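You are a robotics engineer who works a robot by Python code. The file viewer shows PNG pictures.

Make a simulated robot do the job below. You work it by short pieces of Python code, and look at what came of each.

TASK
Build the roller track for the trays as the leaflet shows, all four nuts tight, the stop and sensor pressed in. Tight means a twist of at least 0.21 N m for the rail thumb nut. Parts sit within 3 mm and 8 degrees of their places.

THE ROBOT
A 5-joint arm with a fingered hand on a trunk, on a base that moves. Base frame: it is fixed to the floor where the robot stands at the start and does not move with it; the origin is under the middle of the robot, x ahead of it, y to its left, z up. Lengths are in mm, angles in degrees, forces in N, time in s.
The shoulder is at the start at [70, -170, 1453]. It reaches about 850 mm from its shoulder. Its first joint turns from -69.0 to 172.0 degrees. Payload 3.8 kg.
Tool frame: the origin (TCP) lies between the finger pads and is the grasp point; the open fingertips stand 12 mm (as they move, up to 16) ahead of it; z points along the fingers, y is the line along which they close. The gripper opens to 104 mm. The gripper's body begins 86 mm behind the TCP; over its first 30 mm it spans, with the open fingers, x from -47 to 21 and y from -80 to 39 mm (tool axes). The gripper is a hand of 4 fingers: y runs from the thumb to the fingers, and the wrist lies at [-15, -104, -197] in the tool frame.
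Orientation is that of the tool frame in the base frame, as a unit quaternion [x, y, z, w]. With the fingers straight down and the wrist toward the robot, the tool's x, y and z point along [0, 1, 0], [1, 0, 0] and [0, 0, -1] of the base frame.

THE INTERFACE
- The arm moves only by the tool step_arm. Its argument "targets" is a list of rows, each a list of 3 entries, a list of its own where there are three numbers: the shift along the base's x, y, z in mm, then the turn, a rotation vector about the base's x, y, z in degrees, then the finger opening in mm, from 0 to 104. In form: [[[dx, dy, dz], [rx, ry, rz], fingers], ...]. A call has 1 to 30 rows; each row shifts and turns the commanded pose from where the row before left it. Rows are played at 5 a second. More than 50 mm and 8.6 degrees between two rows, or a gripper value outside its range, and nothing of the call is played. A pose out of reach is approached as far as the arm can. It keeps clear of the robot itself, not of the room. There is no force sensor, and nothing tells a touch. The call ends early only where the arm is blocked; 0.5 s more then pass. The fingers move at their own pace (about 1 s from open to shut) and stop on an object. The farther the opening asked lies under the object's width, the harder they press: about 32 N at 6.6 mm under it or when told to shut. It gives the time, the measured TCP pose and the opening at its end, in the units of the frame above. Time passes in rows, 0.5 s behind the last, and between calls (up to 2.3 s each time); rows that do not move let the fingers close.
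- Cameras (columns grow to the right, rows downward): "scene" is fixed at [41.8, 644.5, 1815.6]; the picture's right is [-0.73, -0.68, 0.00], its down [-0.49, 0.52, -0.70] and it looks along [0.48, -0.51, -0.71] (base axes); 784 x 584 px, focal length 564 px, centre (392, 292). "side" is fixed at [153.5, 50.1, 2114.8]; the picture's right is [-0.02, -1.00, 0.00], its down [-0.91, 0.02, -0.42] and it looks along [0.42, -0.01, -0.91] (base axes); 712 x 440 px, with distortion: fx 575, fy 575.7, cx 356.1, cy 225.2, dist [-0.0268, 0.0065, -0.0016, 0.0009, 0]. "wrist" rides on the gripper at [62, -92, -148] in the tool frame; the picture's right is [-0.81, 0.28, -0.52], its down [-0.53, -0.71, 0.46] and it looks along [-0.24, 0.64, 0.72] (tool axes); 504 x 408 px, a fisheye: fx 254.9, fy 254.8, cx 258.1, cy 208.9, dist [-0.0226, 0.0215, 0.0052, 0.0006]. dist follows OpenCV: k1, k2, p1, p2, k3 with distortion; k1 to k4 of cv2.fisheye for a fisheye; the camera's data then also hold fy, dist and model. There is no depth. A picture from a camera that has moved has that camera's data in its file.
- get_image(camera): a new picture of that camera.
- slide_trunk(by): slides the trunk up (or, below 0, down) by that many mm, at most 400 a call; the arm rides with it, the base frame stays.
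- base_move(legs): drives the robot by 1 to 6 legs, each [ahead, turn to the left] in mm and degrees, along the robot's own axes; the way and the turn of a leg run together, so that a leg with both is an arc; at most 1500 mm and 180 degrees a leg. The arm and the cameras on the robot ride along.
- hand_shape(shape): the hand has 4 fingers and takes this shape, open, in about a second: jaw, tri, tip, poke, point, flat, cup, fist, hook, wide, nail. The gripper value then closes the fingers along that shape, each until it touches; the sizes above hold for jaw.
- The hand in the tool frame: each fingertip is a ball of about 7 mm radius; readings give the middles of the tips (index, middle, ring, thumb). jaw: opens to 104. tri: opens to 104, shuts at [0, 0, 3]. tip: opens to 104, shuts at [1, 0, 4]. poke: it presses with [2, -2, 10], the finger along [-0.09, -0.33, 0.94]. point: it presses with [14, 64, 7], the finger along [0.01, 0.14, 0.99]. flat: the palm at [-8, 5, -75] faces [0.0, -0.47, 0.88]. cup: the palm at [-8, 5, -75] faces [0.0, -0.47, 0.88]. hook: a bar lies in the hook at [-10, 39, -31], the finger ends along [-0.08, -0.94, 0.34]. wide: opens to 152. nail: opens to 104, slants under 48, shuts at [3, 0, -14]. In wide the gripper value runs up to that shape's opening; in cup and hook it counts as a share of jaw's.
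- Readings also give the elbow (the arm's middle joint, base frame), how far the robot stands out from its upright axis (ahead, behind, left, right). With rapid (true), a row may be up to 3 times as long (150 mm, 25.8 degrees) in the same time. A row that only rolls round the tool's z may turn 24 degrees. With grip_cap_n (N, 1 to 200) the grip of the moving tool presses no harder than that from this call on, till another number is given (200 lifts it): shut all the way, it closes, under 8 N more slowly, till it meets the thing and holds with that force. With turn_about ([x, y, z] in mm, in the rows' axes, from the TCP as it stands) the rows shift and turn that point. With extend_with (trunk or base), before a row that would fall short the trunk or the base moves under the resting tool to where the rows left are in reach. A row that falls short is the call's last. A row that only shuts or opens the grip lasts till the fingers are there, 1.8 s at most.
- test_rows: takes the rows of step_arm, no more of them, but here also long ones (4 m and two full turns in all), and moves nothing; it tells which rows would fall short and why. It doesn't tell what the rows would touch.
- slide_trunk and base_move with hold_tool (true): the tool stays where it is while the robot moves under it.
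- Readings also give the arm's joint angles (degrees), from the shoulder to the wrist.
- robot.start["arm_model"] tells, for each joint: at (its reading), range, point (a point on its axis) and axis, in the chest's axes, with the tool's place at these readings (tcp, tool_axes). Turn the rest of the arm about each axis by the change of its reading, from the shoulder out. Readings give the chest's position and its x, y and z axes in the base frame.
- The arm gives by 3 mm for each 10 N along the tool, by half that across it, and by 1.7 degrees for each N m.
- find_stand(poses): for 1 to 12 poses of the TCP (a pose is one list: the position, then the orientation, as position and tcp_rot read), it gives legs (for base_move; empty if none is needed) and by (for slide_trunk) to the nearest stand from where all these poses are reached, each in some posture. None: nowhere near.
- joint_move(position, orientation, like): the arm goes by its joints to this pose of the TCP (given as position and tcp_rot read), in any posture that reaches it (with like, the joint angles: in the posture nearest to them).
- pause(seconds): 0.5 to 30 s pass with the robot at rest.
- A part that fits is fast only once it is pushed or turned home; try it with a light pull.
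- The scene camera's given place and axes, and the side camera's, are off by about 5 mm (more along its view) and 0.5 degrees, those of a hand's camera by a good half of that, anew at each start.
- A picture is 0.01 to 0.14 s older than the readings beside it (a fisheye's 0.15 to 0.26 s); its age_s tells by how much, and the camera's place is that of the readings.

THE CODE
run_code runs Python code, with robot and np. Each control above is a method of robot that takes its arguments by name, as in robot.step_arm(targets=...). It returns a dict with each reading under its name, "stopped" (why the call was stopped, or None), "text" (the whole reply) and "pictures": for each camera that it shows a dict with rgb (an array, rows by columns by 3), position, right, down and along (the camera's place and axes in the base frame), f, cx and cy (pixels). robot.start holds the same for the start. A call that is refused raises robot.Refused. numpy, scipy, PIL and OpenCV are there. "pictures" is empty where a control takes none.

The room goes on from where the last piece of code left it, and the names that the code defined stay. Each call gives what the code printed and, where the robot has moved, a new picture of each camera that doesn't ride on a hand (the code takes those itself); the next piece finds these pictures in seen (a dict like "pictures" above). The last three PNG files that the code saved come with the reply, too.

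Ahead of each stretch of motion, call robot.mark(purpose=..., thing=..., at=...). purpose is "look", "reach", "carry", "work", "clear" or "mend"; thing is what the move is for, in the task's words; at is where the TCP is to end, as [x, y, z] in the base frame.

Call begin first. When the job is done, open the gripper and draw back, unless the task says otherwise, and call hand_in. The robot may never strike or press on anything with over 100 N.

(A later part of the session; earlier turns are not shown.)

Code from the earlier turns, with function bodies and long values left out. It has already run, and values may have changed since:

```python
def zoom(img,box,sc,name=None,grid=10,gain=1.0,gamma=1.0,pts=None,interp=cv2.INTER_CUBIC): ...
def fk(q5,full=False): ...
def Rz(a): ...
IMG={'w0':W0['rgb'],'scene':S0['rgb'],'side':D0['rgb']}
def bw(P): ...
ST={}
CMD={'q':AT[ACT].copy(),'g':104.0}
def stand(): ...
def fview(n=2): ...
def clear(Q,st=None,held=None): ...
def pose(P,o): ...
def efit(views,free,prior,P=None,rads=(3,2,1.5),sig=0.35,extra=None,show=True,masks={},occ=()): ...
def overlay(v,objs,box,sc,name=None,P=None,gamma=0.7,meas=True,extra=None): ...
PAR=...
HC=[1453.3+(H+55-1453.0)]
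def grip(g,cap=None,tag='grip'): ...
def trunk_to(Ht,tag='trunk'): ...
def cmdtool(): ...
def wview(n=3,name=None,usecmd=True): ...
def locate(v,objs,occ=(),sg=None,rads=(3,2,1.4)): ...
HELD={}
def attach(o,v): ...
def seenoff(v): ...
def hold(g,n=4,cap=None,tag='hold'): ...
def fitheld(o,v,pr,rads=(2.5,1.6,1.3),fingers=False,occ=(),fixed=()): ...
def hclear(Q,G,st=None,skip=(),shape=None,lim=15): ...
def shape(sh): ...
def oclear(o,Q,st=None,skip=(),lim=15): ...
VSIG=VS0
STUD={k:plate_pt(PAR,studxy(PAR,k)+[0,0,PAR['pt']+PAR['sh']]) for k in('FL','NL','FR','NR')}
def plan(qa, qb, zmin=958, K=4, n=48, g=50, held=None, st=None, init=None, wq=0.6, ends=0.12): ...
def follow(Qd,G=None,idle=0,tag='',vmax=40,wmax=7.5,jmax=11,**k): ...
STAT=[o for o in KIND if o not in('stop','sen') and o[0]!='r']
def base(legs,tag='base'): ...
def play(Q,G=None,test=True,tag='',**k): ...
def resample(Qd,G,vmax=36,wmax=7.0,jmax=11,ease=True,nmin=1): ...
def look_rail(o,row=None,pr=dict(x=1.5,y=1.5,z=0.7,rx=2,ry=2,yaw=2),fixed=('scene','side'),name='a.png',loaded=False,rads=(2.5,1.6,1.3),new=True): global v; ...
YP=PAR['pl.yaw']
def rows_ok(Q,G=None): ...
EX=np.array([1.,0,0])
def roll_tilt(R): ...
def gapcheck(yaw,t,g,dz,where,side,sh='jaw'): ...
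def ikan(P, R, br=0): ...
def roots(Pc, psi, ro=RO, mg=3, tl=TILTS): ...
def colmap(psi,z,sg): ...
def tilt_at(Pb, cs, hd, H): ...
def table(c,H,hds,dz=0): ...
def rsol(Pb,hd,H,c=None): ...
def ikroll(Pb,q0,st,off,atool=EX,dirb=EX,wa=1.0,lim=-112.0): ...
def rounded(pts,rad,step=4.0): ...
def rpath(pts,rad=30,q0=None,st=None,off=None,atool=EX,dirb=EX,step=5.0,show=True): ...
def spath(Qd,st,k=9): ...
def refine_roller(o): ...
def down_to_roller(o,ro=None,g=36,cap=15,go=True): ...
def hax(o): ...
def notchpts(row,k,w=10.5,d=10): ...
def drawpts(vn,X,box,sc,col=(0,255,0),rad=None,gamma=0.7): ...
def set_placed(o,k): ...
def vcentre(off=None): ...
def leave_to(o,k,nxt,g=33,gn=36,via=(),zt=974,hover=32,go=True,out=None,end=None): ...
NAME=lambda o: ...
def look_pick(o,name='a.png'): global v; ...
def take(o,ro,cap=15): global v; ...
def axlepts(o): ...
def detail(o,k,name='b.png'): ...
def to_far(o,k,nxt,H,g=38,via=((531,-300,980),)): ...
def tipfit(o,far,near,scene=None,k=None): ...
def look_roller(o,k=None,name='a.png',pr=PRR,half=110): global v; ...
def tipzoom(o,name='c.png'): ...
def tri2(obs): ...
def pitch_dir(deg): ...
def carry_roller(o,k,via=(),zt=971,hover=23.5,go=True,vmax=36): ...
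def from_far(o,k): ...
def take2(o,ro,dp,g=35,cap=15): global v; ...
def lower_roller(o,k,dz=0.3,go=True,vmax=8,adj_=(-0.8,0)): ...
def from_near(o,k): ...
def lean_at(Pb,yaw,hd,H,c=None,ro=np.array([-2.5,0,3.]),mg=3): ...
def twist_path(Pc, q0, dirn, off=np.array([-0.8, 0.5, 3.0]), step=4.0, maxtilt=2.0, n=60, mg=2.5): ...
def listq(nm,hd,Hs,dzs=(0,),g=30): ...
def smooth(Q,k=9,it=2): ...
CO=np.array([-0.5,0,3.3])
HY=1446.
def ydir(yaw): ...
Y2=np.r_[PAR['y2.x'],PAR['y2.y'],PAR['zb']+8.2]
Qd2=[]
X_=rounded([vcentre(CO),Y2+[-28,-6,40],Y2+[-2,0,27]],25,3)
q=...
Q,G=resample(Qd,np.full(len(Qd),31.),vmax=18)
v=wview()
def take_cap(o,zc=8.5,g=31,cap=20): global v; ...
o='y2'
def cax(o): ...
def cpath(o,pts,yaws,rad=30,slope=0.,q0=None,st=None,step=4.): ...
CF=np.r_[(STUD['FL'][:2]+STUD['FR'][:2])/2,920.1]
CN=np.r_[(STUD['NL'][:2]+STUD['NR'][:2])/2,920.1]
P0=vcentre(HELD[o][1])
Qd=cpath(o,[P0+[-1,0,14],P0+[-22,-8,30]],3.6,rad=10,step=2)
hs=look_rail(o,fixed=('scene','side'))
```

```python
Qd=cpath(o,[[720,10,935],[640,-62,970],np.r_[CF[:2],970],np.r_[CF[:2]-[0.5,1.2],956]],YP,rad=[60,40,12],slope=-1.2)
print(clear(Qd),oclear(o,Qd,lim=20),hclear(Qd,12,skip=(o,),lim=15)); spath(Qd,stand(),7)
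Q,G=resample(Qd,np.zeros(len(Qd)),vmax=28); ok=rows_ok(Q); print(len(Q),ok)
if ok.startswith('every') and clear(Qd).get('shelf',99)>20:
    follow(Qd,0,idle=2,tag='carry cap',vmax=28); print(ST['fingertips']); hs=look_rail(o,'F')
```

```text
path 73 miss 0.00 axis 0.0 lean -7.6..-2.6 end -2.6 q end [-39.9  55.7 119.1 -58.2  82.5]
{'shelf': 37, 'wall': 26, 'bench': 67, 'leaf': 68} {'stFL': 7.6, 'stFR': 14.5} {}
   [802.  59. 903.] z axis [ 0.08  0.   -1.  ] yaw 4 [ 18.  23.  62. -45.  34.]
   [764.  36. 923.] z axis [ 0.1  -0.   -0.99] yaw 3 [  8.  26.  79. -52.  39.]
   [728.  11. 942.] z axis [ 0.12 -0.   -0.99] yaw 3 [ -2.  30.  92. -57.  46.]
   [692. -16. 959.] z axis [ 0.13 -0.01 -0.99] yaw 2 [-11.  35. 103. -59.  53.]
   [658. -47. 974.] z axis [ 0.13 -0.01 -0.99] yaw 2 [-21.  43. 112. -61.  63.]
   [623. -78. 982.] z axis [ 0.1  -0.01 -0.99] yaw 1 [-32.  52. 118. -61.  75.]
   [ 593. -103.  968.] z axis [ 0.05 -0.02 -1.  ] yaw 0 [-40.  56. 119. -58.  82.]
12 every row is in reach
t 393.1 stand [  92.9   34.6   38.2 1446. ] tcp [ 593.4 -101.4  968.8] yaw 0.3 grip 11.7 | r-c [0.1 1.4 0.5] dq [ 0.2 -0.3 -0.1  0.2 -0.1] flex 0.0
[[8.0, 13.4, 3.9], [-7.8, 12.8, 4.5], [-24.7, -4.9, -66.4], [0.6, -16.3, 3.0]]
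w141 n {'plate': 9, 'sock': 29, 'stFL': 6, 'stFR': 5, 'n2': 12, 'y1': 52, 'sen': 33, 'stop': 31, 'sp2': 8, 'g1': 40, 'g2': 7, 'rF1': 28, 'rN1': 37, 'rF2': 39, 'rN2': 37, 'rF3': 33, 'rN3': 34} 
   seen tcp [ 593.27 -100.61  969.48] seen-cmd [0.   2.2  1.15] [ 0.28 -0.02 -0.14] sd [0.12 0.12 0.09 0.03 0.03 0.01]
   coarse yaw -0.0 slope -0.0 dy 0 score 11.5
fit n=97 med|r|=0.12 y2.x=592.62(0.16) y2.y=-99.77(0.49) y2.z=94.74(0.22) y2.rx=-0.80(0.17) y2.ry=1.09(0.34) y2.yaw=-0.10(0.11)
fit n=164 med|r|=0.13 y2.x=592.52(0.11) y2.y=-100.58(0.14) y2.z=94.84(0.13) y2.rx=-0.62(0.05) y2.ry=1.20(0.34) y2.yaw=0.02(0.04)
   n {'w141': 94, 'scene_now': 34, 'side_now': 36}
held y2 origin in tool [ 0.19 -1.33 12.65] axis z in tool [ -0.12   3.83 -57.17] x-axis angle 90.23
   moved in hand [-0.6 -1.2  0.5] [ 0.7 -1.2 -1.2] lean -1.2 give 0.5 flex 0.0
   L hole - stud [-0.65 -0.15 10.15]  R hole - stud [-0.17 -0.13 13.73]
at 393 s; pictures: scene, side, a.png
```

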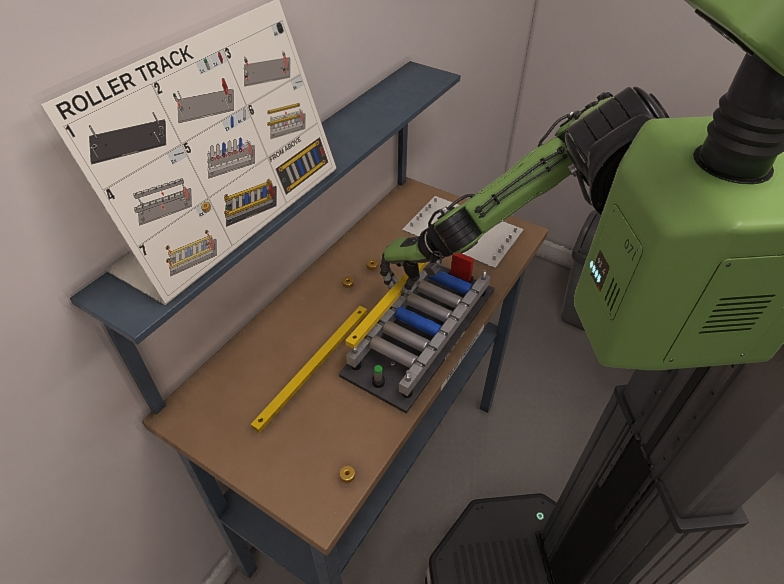

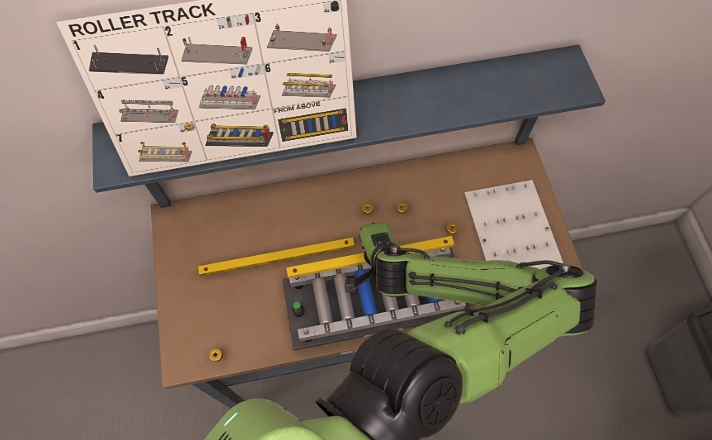

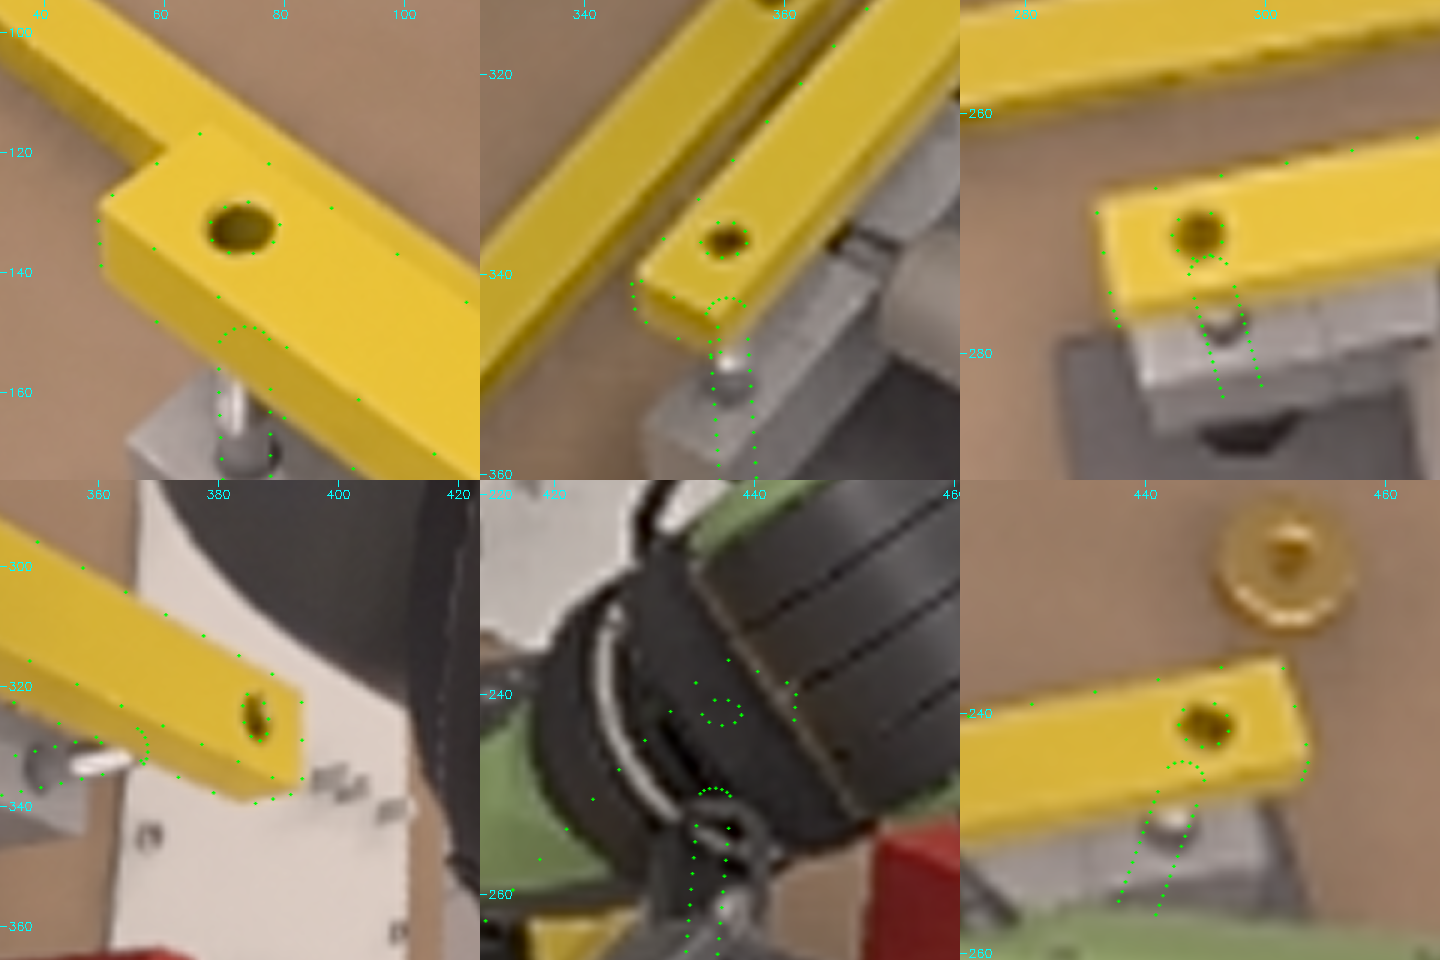

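```python
trunk_to(HC[0]-17); hs=look_rail(o,'F')
```

```text
t 394.1 stand [  92.9   34.6   38.2 1429. ] tcp [ 593.5 -100.5  951.4] yaw 0.3 grip 11.4 | r-c [0.3 2.3 0.1] dq [ 0.3 -0.7 -0.5  0.5 -0.5] flex 0.1
w142 n {'plate': 3, 'sock': 29, 'n2': 10, 'n4': 8, 'y1': 70, 'sen': 25, 'stop': 30, 'sp2': 7, 'g1': 31, 'g2': 4, 'rF1': 29, 'rN1': 36, 'rF2': 38, 'rN2': 37, 'rF3': 29, 'rN3': 27} 
   seen tcp [ 593.7  -100.93  951.92] seen-cmd [0.43 1.87 0.59] [ 0.28 -0.   -0.09] sd [0.11 0.11 0.08 0.03 0.03 0.01]
   coarse yaw -0.0 slope -0.0 dy 0 score 11.7
fit n=98 med|r|=0.13 y2.x=593.17(0.16) y2.y=-100.06(0.51) y2.z=76.89(0.22) y2.rx=-0.85(0.17) y2.ry=1.40(0.34) y2.yaw=-0.26(0.12)
fit n=173 med|r|=0.11 y2.x=592.99(0.11) y2.y=-100.97(0.12) y2.z=77.26(0.13) y2.rx=-0.58(0.05) y2.ry=1.14(0.35) y2.yaw=-0.10(0.04)
   n {'w142': 94, 'scene_now': 32, 'side_now': 47}
held y2 origin in tool [ 0.13 -1.28 12.67] axis z in tool [ -0.17   3.75 -57.17] x-axis angle 90.40
   moved in hand [ 0.5 -0.1  0.1] [-0.4 -0.1 -0.2] lean -1.1 give 0.1 flex 0.1
   L hole - stud [ 0.17 -0.54 -7.32]  R hole - stud [-0.03 -0.52 -3.97]
at 394 s; pictures: scene, side, a.png
```

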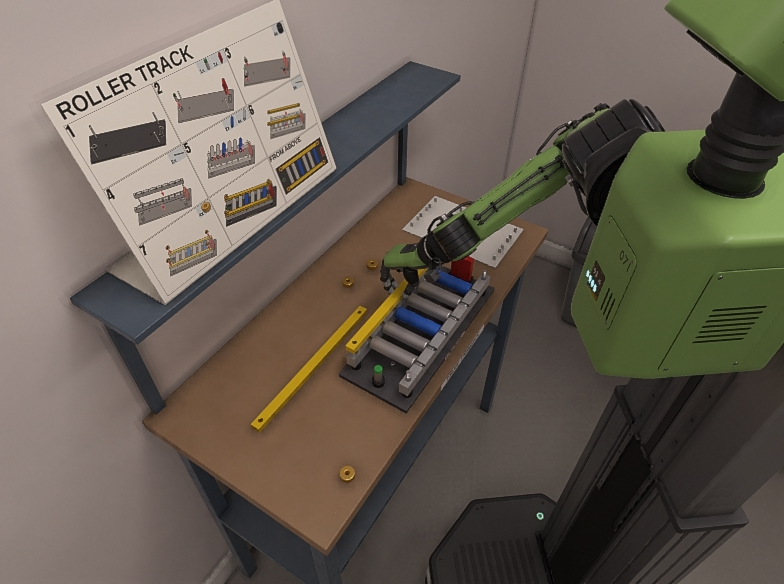

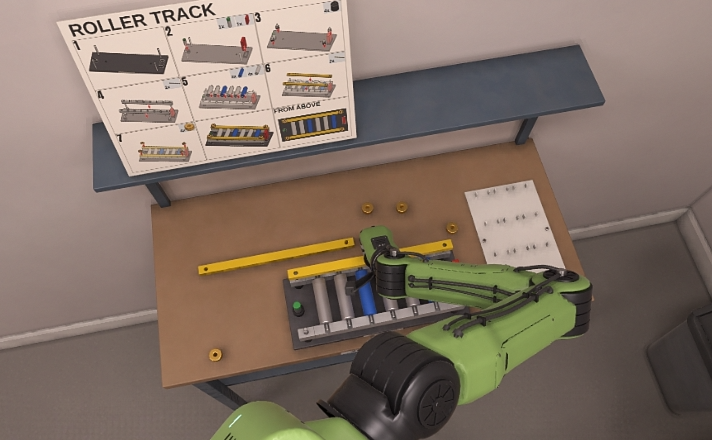

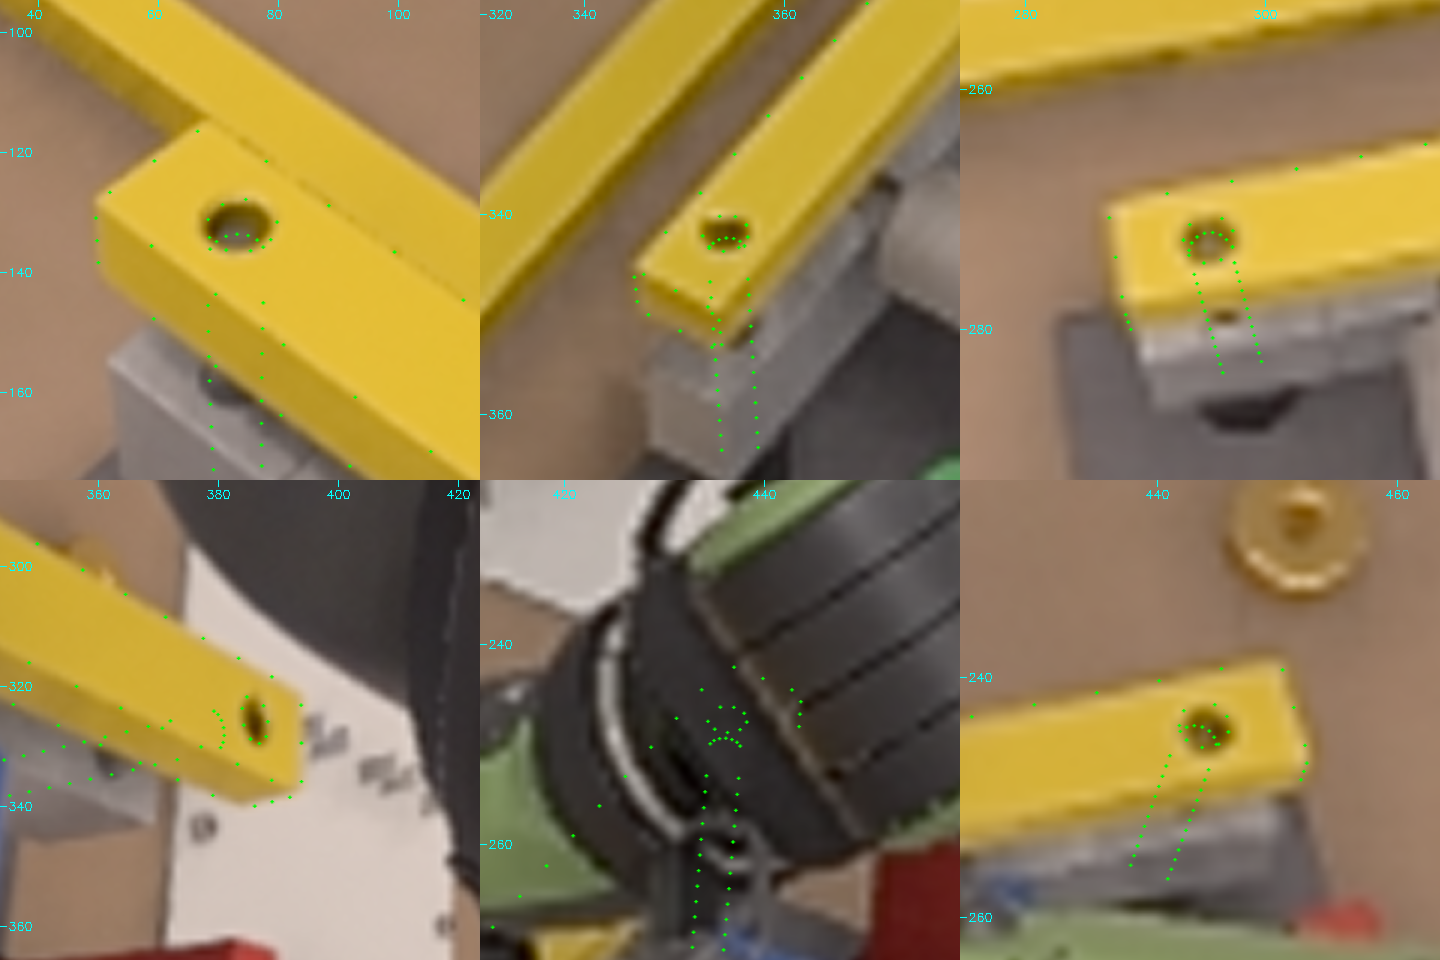

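```python
dp,dR=seenoff(v); print(hclear(CMD['q'][None],30,stand()+np.r_[dp[:2],0,dp[2]-19],skip=(o,),lim=12))
trunk_to(HC[0]-19); hs=look_rail(o,'F')
```

```text
{'g1': 6.2, 'rF3': 4.4, 'rN2': 5.9}
t 395.0 stand [  92.9   34.6   38.2 1410. ] tcp [ 593.9 -101.6  933.6] yaw 0.4 grip 10.8 | r-c [0.7 1.2 1.3] dq [ 0.3 -0.6 -0.3  0.4 -0.4] flex 0.1
w143 n {'sock': 13, 'stFL': 6, 'stFR': 8, 'n2': 3, 'n4': 16, 'y1': 92, 'sen': 5, 'stop': 30, 'sp2': 7, 'g1': 10, 'g2': 6, 'rF1': 16, 'rN1': 15, 'rF2': 11, 'rN2': 35, 'rF3': 26, 'rN3': 26} 
   seen tcp [ 593.93 -101.1   933.46] seen-cmd [0.66 1.7  1.14] [ 0.18 -0.05 -0.11] sd [0.12 0.13 0.08 0.03 0.03 0.01]
   coarse yaw -0.0 slope 1.2 dy 0 score 12.0
fit n=93 med|r|=0.11 y2.x=593.74(0.18) y2.y=-100.62(0.51) y2.z=58.63(0.22) y2.rx=-0.28(0.17) y2.ry=0.48(0.35) y2.yaw=-0.41(0.12)
fit n=167 med|r|=0.17 y2.x=593.41(0.12) y2.y=-100.84(0.13) y2.z=58.95(0.12) y2.rx=-0.12(0.05) y2.ry=0.80(0.35) y2.yaw=-0.29(0.04)
   n {'w143': 89, 'scene_now': 31, 'side_now': 47}
held y2 origin in tool [ 0.44 -1.09 12.53] axis z in tool [ -0.72   3.46 -57.19] x-axis angle 90.57
   moved in hand [0.7 0.3 1.7] [-0.3  0.3 -1.4] lean -0.8 give 1.3 flex 0.1
   L hole - stud [  1.13  -0.4  -24.32]  R hole - stud [ -0.16  -0.4  -23.58]
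at 395 s; pictures: scene, side, a.png
```

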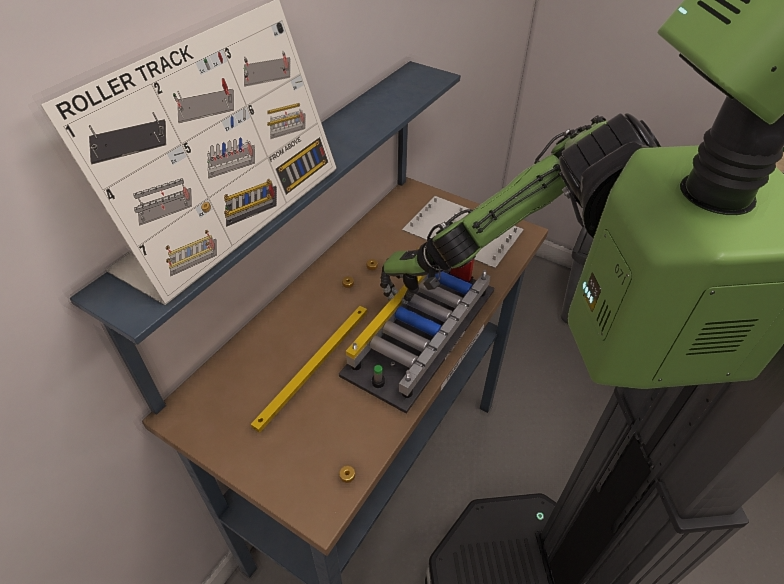

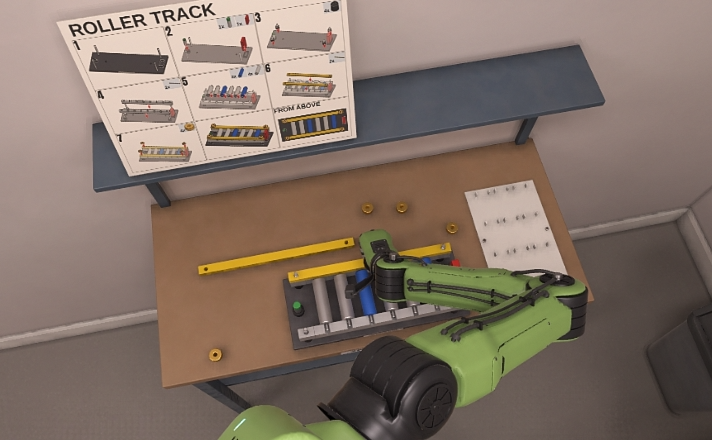

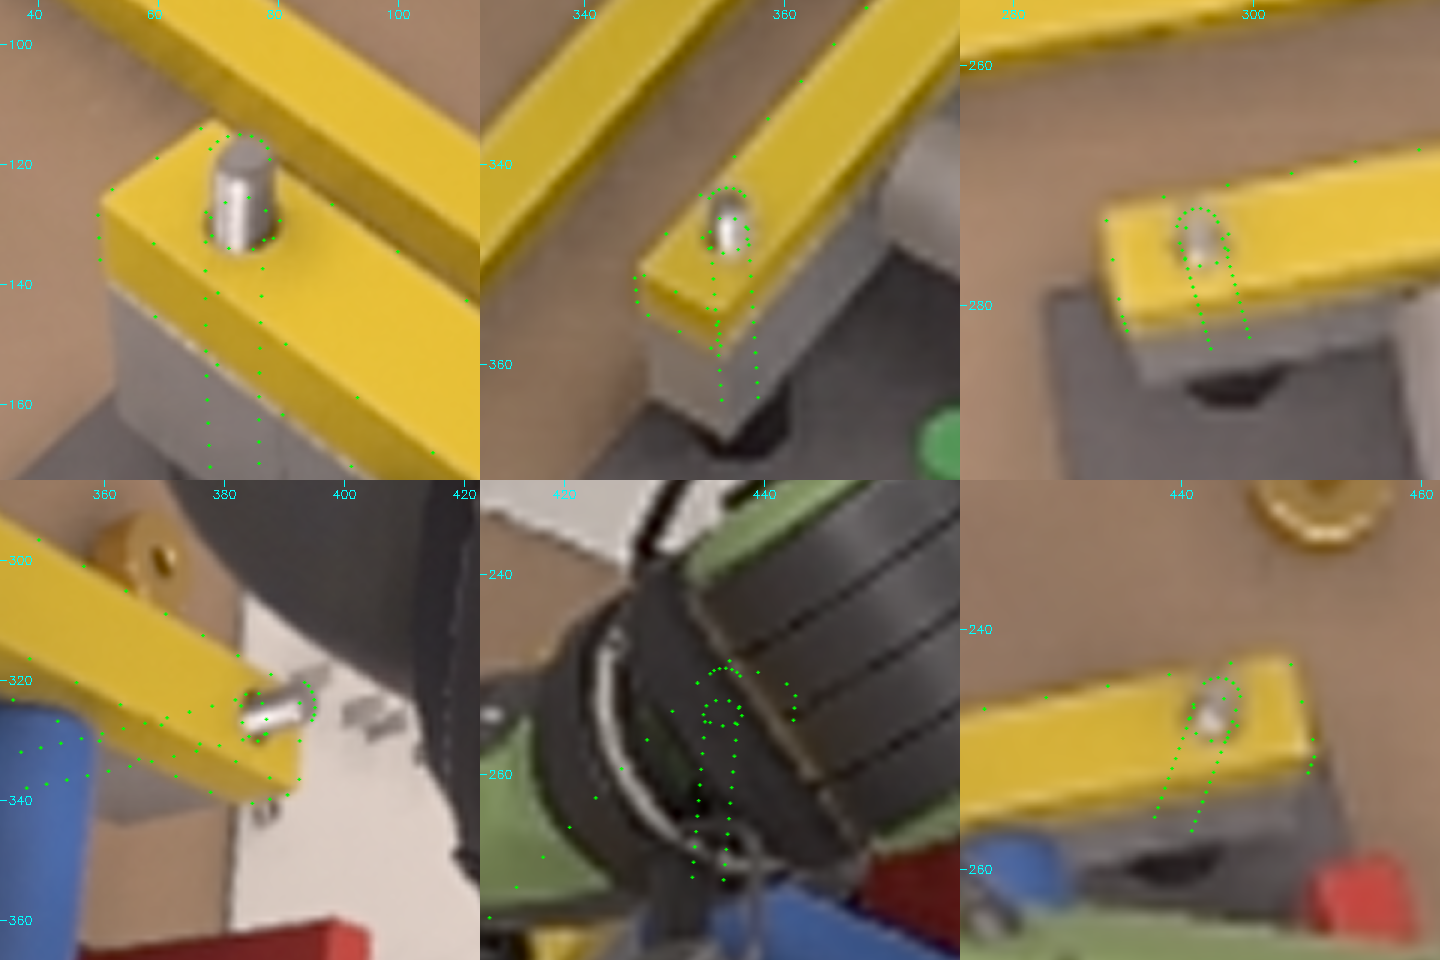

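```python
PAR['y2.z']=920.2-PAR['zb']; PAR['y2.rx']=PAR['y2.ry']=0.; PAR['y2.x']=593.2; PAR['y2.yaw']=-0.2
C0=stand()[:2]; Y1=np.r_[PAR['y1.x'],PAR['y1.y'],PAR['zb']+9.]
for hd,H in((45,1322),(46,1325),(47,1325)):
    for dz in(0,26):
        q,e1,e2=ikroll(Y1+[0,0,dz],[1,27,110,-85,50],np.r_[C0,hd,H],CO,dirb=ydir(0.1)); print(hd,H,dz,q.round(1),'lean %.1f'%roll_tilt(Rz(hd)@fk(q)[1]),clear(q,np.r_[C0,hd,H]))
for hd in(16,20,24):
  for H in(1372,1385):
    st_=np.r_[C0,hd,H]; q,e1,e2=ikroll(np.r_[CN[:2],929.3],[-30,24,135,-74,38],st_,CO,dirb=ydir(0)); print(hd,H,q.round(1),'lean %.1f'%roll_tilt(Rz(hd)@fk(q)[1]),hclear(q[None],14,st_,lim=3),hclear(q[None],28,st_+[0,0,0,2],lim=3))
st3=np.r_[C0,46,1325]; qh,e1,e2=ikroll(Y1+[0,0,27],[1,27,110,-85,50],st3,CO,dirb=ydir(0.1))
Q1=rpath([vcentre(CO)+[0,0,24]],off=CO,dirb=cmdtool()[1]@EX,step=3); Q2=plan(Q1[-1],qh,zmin=955,g=31,ends=0.25); Qd=np.vstack([Q1[:5],smooth(np.vstack([Q1[5:],Q2[1:]]),3,1)])
spath(Qd,stand(),9); print(clear(Qd),hclear(Qd,30,lim=20)); Q,G=resample(Qd,np.full(len(Qd),30.),vmax=36); print(len(Q),rows_ok(Q))
for h in(40,43,46): print(clear(qh,np.r_[C0,h,stand()[3]]),hclear(qh[None],31,np.r_[C0,h,stand()[3]],lim=30))
print(hclear(qh[None],31,st3,lim=30),hclear(qh[None],31,st3-[0,0,0,27],lim=30))
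```

```text
45 1322 0 [ -0.6  27.8 108.3 -82.8  51.4] lean 0.4 {'bench': 35}
45 1322 26 [ -0.4  29.2 112.7 -86.3  52. ] lean -1.2 {'bench': 62}
46 1325 0 [ -2.1  29.  108.5 -81.8  53.5] lean -0.2 {'bench': 36}
46 1325 26 [ -2.   30.6 112.9 -85.3  54.1] lean -1.9 {'bench': 63}
47 1325 0 [ -3.6  30.5 109.2 -81.2  55.6] lean -0.9 {'bench': 36}
47 1325 26 [ -3.6  32.2 113.6 -84.7  56.3] lean -2.7 {'bench': 63}
16 1372 [-26.9  19.1 136.7 -76.3  29.8] lean 1.0 {'g2': 2.4, 'rF3': -1.4, 'rN2': -0.7} {'rF3': -0.1, 'rN2': 0.5}
16 1385 [-26.8  18.3 134.3 -74.7  29.1] lean 1.8 {'g2': 2.2, 'rF3': -1.5, 'rN2': -0.9} {'rF3': -0.3, 'rN2': 0.2}
20 1372 [-31.   26.  137.7 -74.9  39.9] lean 1.2 {'g2': 2.3, 'rF3': -1.4, 'rN2': -0.8} {'rF3': -0.2, 'rN2': 0.4}
20 1385 [-30.8  24.8 135.4 -73.3  38.7] lean 1.9 {'g2': 2.2, 'rF3': -1.6, 'rN2': -0.9} {'rF3': -0.4, 'rN2': 0.2}
24 1372 [-35.6  33.2 138.6 -73.9  50.6] lean 1.8 {'g2': 2.2, 'rF3': -1.5, 'rN2': -0.9} {'rF3': -0.3, 'rN2': 0.3}
24 1385 [-35.2  31.6 136.2 -72.3  49. ] lean 2.5 {'g2': 2.0, 'rF3': -1.7, 'rN2': -1.0} {'rF3': -0.5, 'rN2': 0.1}
path 9 miss 0.00 axis 0.0 end 0.00 q end [-43.8  63.5 123.4 -60.4  90.9] tilt 3.3
   [ 593. -103.  932.] z axis [ 0.05 -0.02 -1.  ] yaw 0 [-40.  56. 119. -58.  82.]
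   [ 593. -103.  950.] z axis [ 0.06 -0.02 -1.  ] yaw 0 [-43.  61. 122. -60.  88.]
   [601. -91. 960.] z axis [ 0.08 -0.01 -1.  ] yaw -1 [-39.  59. 123. -63.  86.]
   [612. -73. 964.] z axis [ 0.1  -0.01 -1.  ] yaw -2 [-33.  53. 123. -67.  79.]
   [623. -55. 967.] z axis [ 0.11 -0.01 -0.99] yaw -3 [-27.  47. 122. -71.  73.]
   [636. -35. 971.] z axis [ 0.1  -0.01 -0.99] yaw -5 [-21.  42. 121. -75.  67.]
   [649. -16. 975.] z axis [ 0.09 -0.01 -1.  ] yaw -6 [-14.  38. 119. -78.  62.]
   [663.   4. 980.] z axis [ 0.06 -0.01 -1.  ] yaw -7 [ -8.  34. 116. -82.  58.]
   [677.  25. 986.] z axis [ 0.03 -0.   -1.  ] yaw -8 [ -2.  31. 113. -85.  54.]
{'shelf': 69} {'y2': 4.0, 'g1': 6.2, 'rF3': 2.5, 'rN2': 7.3}
7 every row is in reach
{'shelf': 69} {}
{'shelf': 69} {}
{'shelf': 70} {}
{'y1': 18.0, 'y2': 23.8, 'g1': 28.7, 'bench': 27.3} {'plate': 19.0, 'stFL': 29.0, 'y1': 4.8, 'y2': 15.9, 'g1': 19.3, 'bench': 0.3}
at 395 s; pictures: scene, side
```

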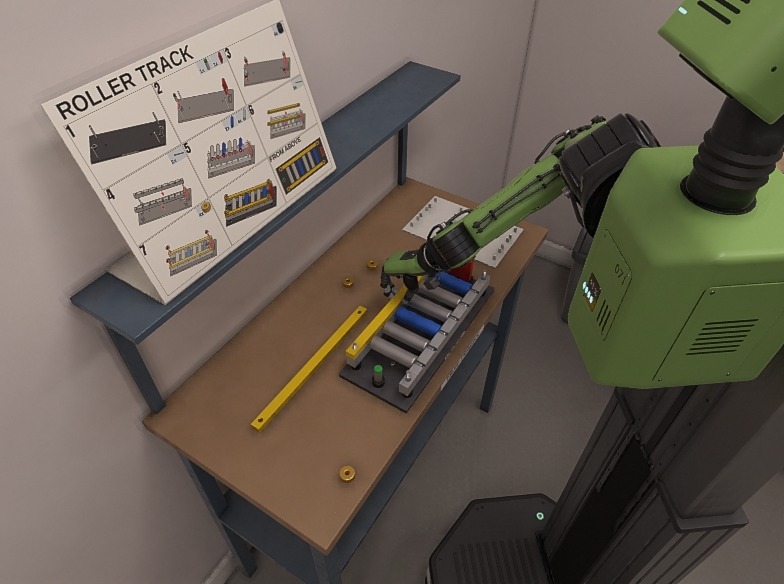

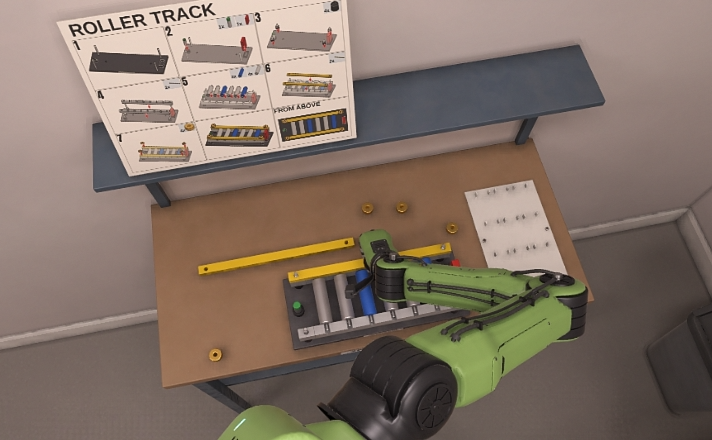

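```python
st3=np.r_[C0,44.5,1322]; qh,e1,e2=ikroll(Y1+[0,-1,27],[1,27,110,-85,50],st3,CO,dirb=ydir(0.1))
Q1=rpath([vcentre(CO)+[0,0,26]],off=CO,dirb=cmdtool()[1]@EX,step=3); Q2=plan(Q1[-1],qh,zmin=955,g=31,ends=0.25); Qd=np.vstack([Q1[:6],smooth(np.vstack([Q1[6:],Q2[1:]]),3,1)])
Q,G=resample(Qd,np.full(len(Qd),30.),vmax=24); print(np.array([(Rz(stand()[2])@fk(q)[0]+[*stand()[:2],stand()[3]]).round(0) for q in Q[:4]]),rows_ok(Q))
robot.mark(purpose='clear',thing='yellow cap rail',at=bw(vcentre(CO)+[0,0,30]).round(0).tolist()); grip(30)
robot.mark(purpose='reach',thing='yellow cap rail',at=bw(Y1+[0,0,3.3]).round(0).tolist())
follow(Qd,31,tag='to y1',vmax=24); STAT.append('y2')
base([[0,44.5-stand()[2]]]); print(hclear(CMD['q'][None],31,np.r_[stand()[:3],1322],lim=25))
trunk_to(1322.6); robot.pause(seconds=0.5)
STAT.remove('y1'); v=wview(); fview(); locate(v,STAT+['y1'],sg=VSIG*2,rads=(4,3,2,1.4))
overlay(v,STAT+['y1'],(0,0,504,408),2,name='a.png',meas=False);
```

```text
path 9 miss 0.00 axis 0.0 end 0.00 q end [-44.2  64.3 123.7 -60.6  91.8] tilt 3.3
[[ 593. -103.  943.]
 [ 598.  -95.  960.]
 [ 608.  -76.  963.]
 [ 619.  -56.  966.]] every row is in reach
t 396.4 stand [  93.    34.7   38.2 1410. ] tcp [ 593.5 -102.   932.3] yaw 0.3 grip 31.7 | r-c [ 0.2  0.8 -0. ] dq [ 0.4 -0.8 -0.4  0.4 -0.5] flex 0.0
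tips [[8.6, 22.1, 4.3], [-8.4, 22.0, 4.0], [-24.4, -6.7, -56.5], [0.1, -22.8, 2.6]]
t 398.7 stand [  93.    34.7   38.2 1410. ] tcp [678.4  40.6 989.4] yaw -6.3 grip 32.1 | r-c [1.9 1.7 0.2] dq [ 0.1 -0.3 -0.7  0.6  0.2] flex -0.2
sync [-0.3  1.4  0.7] off sheet [1.  1.  0.7]
t 399.9 stand [  93.4   34.    44.8 1410. ] tcp [673.7 105.7 989.6] yaw 0.2 grip 32.1 | r-c [ 1.  -0.6 -0.3] dq [-0.  -0.2 -0.6  0.7  0.3] flex 0.3
{'y1': 18.3}
t 401.5 stand [  93.3   34.1   44.8 1322. ] tcp [673.5 107.3 902.1] yaw 0.2 grip 32.1 | r-c [0.8 1.  0.2] dq [-0.1 -0.2 -0.7  0.9  0.3] flex 0.1
w144 n {'plate': 7, 'stFL': 9, 'sp2': 9, 'g1': 12, 'y2': 34, 'y1': 96} 
   seen tcp [673.58 107.45 901.73] seen-cmd [ 0.87  1.17 -0.21] [ 0.35  0.21 -0.08] sd [0.15 0.26 0.11 0.07 0.04 0.03]
at 402 s; pictures: scene, side, a.png
```

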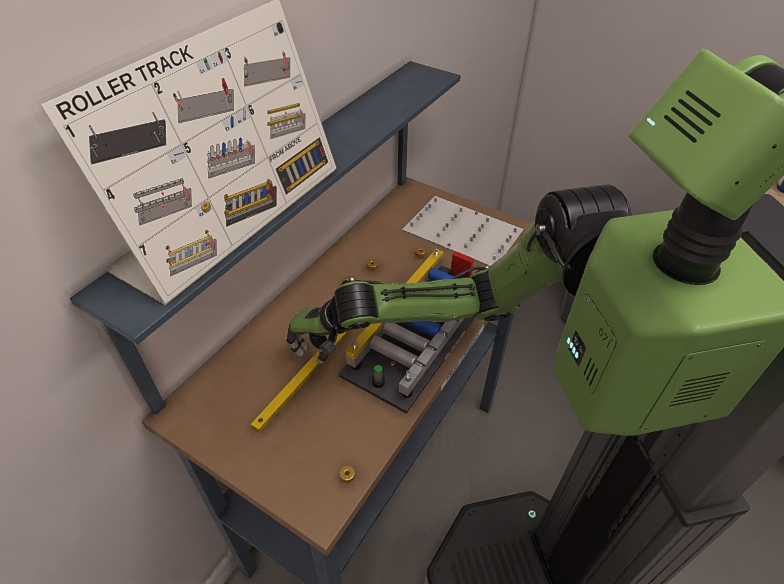

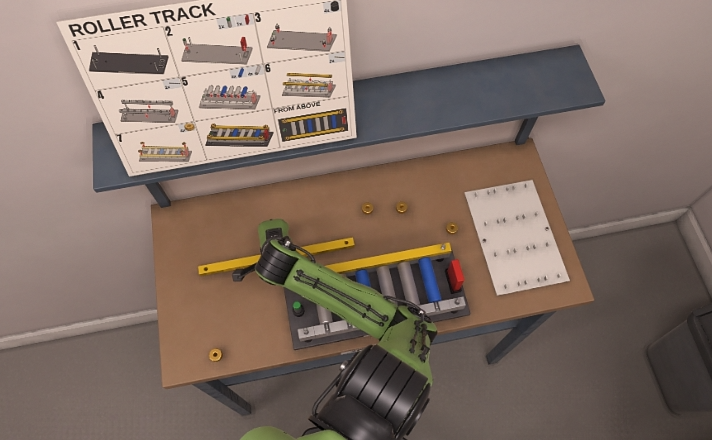

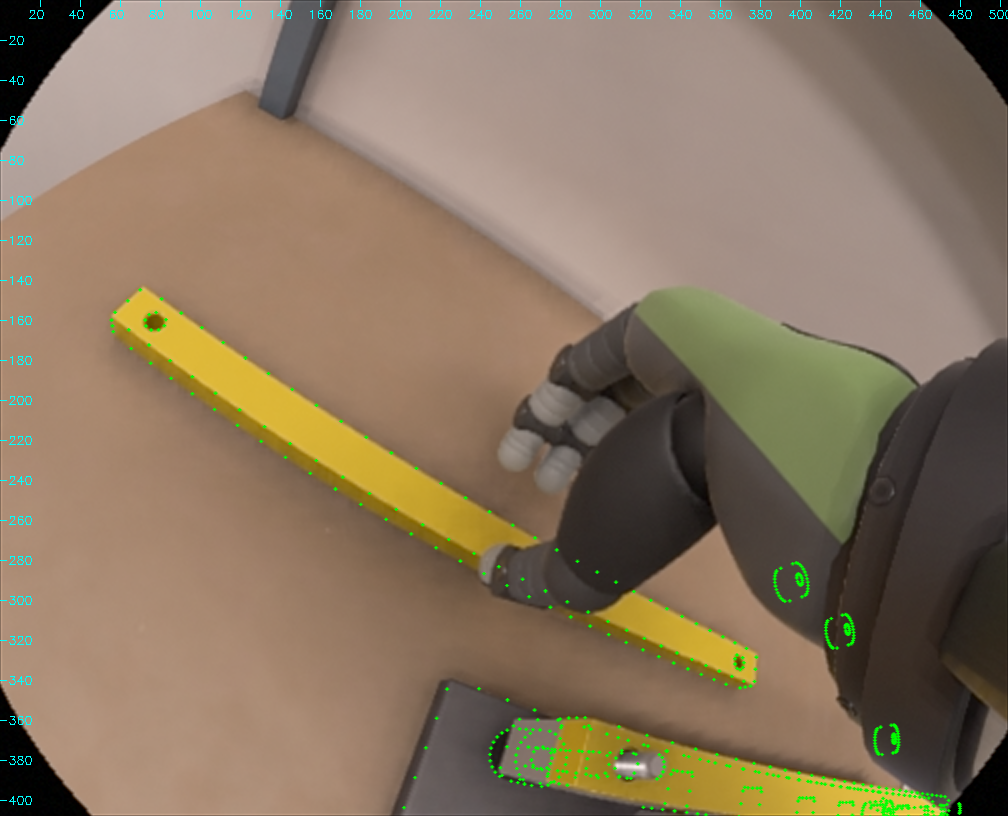

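```python
o='y1'; take_cap('y1',zc=9.0)
t_=np.array(ST['fingertips']); assert 27.5<t_[0,1]-t_[3,1]<34
robot.mark(purpose='carry',thing='yellow cap rail',at=bw(CN+[0,0,13]).round(0).tolist())
print(clear(CMD['q'],np.r_[stand()[:3],1430]))
trunk_to(1430.6); print(ST['fingertips']); hs=look_rail(o,name='c.png'); print(np.array(hs).round(1))
```

```text
fit n=96 med|r|=0.17 y1.x=672.65(0.05) y1.y=103.30(0.13) y1.yaw=0.11(0.02)
path 11 miss 0.00 axis 0.0 end 0.00 q end [ -0.2  27.3 108.3 -83.5  50.6] tilt -0.9
{'y1': 4.7, 'bench': 1.0}
5 every row is in reach
t 403.9 stand [  93.3   34.1   44.8 1322. ] tcp [672.  103.8 874.3] yaw 0.1 grip 23.3 | r-c [ 0.1  1.2 -0.1] dq [-0.2 -0.1 -0.8  1.1  0.2] flex -0.1
t 405.2 stand [  93.4   34.2   44.7 1322. ] tcp [672.2 103.8 874. ] yaw 0.2 grip 15.2 | r-c [ 0.3  1.1 -0.4] dq [-0.2 -0.1 -0.8  1.2  0.2] flex -0.1
tips [[7.4, 15.2, 3.7], [-8.9, 14.1, 3.9], [-24.8, -7.1, -61.8], [0.0, -14.6, 3.7]]
t 405.7 stand [  93.4   34.2   44.7 1322. ] tcp [672.1 103.8 874. ] yaw 0.2 grip 15.3 | r-c [ 0.2  1.1 -0.4] dq [-0.2 -0.1 -0.8  1.2  0.2] flex -0.1
tips [[7.4, 15.2, 3.7], [-8.9, 14.1, 3.9], [-24.6, -5.4, -65.6], [0.0, -14.6, 3.7]]
w145 n {'plate': 6, 'stFL': 9, 'sp2': 10, 'g1': 12, 'y2': 18, 'y1': 96} 
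   seen tcp [672.1  104.85 873.33] seen-cmd [ 0.28  2.19 -1.12] [-0.05  0.06  0.86] sd [0.13 0.23 0.09 0.06 0.04 0.02]
fit n=95 med|r|=0.28 y1.x=672.76(0.08) y1.y=103.24(0.14) y1.z=-0.08(0.11) y1.yaw=0.07(0.02)
held y1 origin in tool [-1.54  0.81 11.47] axis z in tool [ -0.4   -0.95 -57.29] x-axis angle 90.98
{'shelf': 71}
t 407.5 stand [  93.3   34.4   44.7 1430. ] tcp [672.4 102.5 981.3] yaw 0.2 grip 15.3 | r-c [ 0.6 -0.1 -1.1] dq [-0.3 -0.  -0.8  1.1  0.2] flex -0.3
[[7.4, 15.2, 3.7], [-8.9, 14.1, 3.9], [-24.6, -5.4, -65.6], [0.0, -14.6, 3.7]]
w146 n {'plate': 7, 'stFL': 9, 'n2': 10, 'n4': 43, 'sp2': 3, 'g1': 6, 'rN1': 7, 'y2': 43} 
   seen tcp [673.45 102.92 981.8 ] seen-cmd [ 1.62  0.26 -0.64] [ 0.17 -0.04  0.09] sd [0.24 0.32 0.36 0.06 0.05 0.04]
   coarse yaw -0.0 slope -0.0 dy 0 score 12.0
fit n=96 med|r|=0.08 y1.x=673.81(0.15) y1.y=102.36(0.47) y1.z=108.10(0.20) y1.rx=-0.09(0.16) y1.ry=2.08(0.34) y1.yaw=-1.15(0.10)
fit n=192 med|r|=0.20 y1.x=673.80(0.11) y1.y=102.81(0.15) y1.z=108.02(0.13) y1.rx=-0.24(0.07) y1.ry=2.10(0.34) y1.yaw=-1.23(0.04)
   n {'w146': 96, 'scene_now': 51, 'side_now': 45}
held y1 origin in tool [-0.08  0.53 11.83] axis z in tool [  0.05   1.26 -57.29] x-axis angle 91.51
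   moved in hand [ 1.2  1.4 -1.8] [-1.8  1.5  1.1] lean -2.1 give -1.1 flex -0.3
[[677.3 267.8 969.2]
 [670.3 -62.2 970.8]]
at 408 s; pictures: scene, side, a.png, b.png, c.png
```

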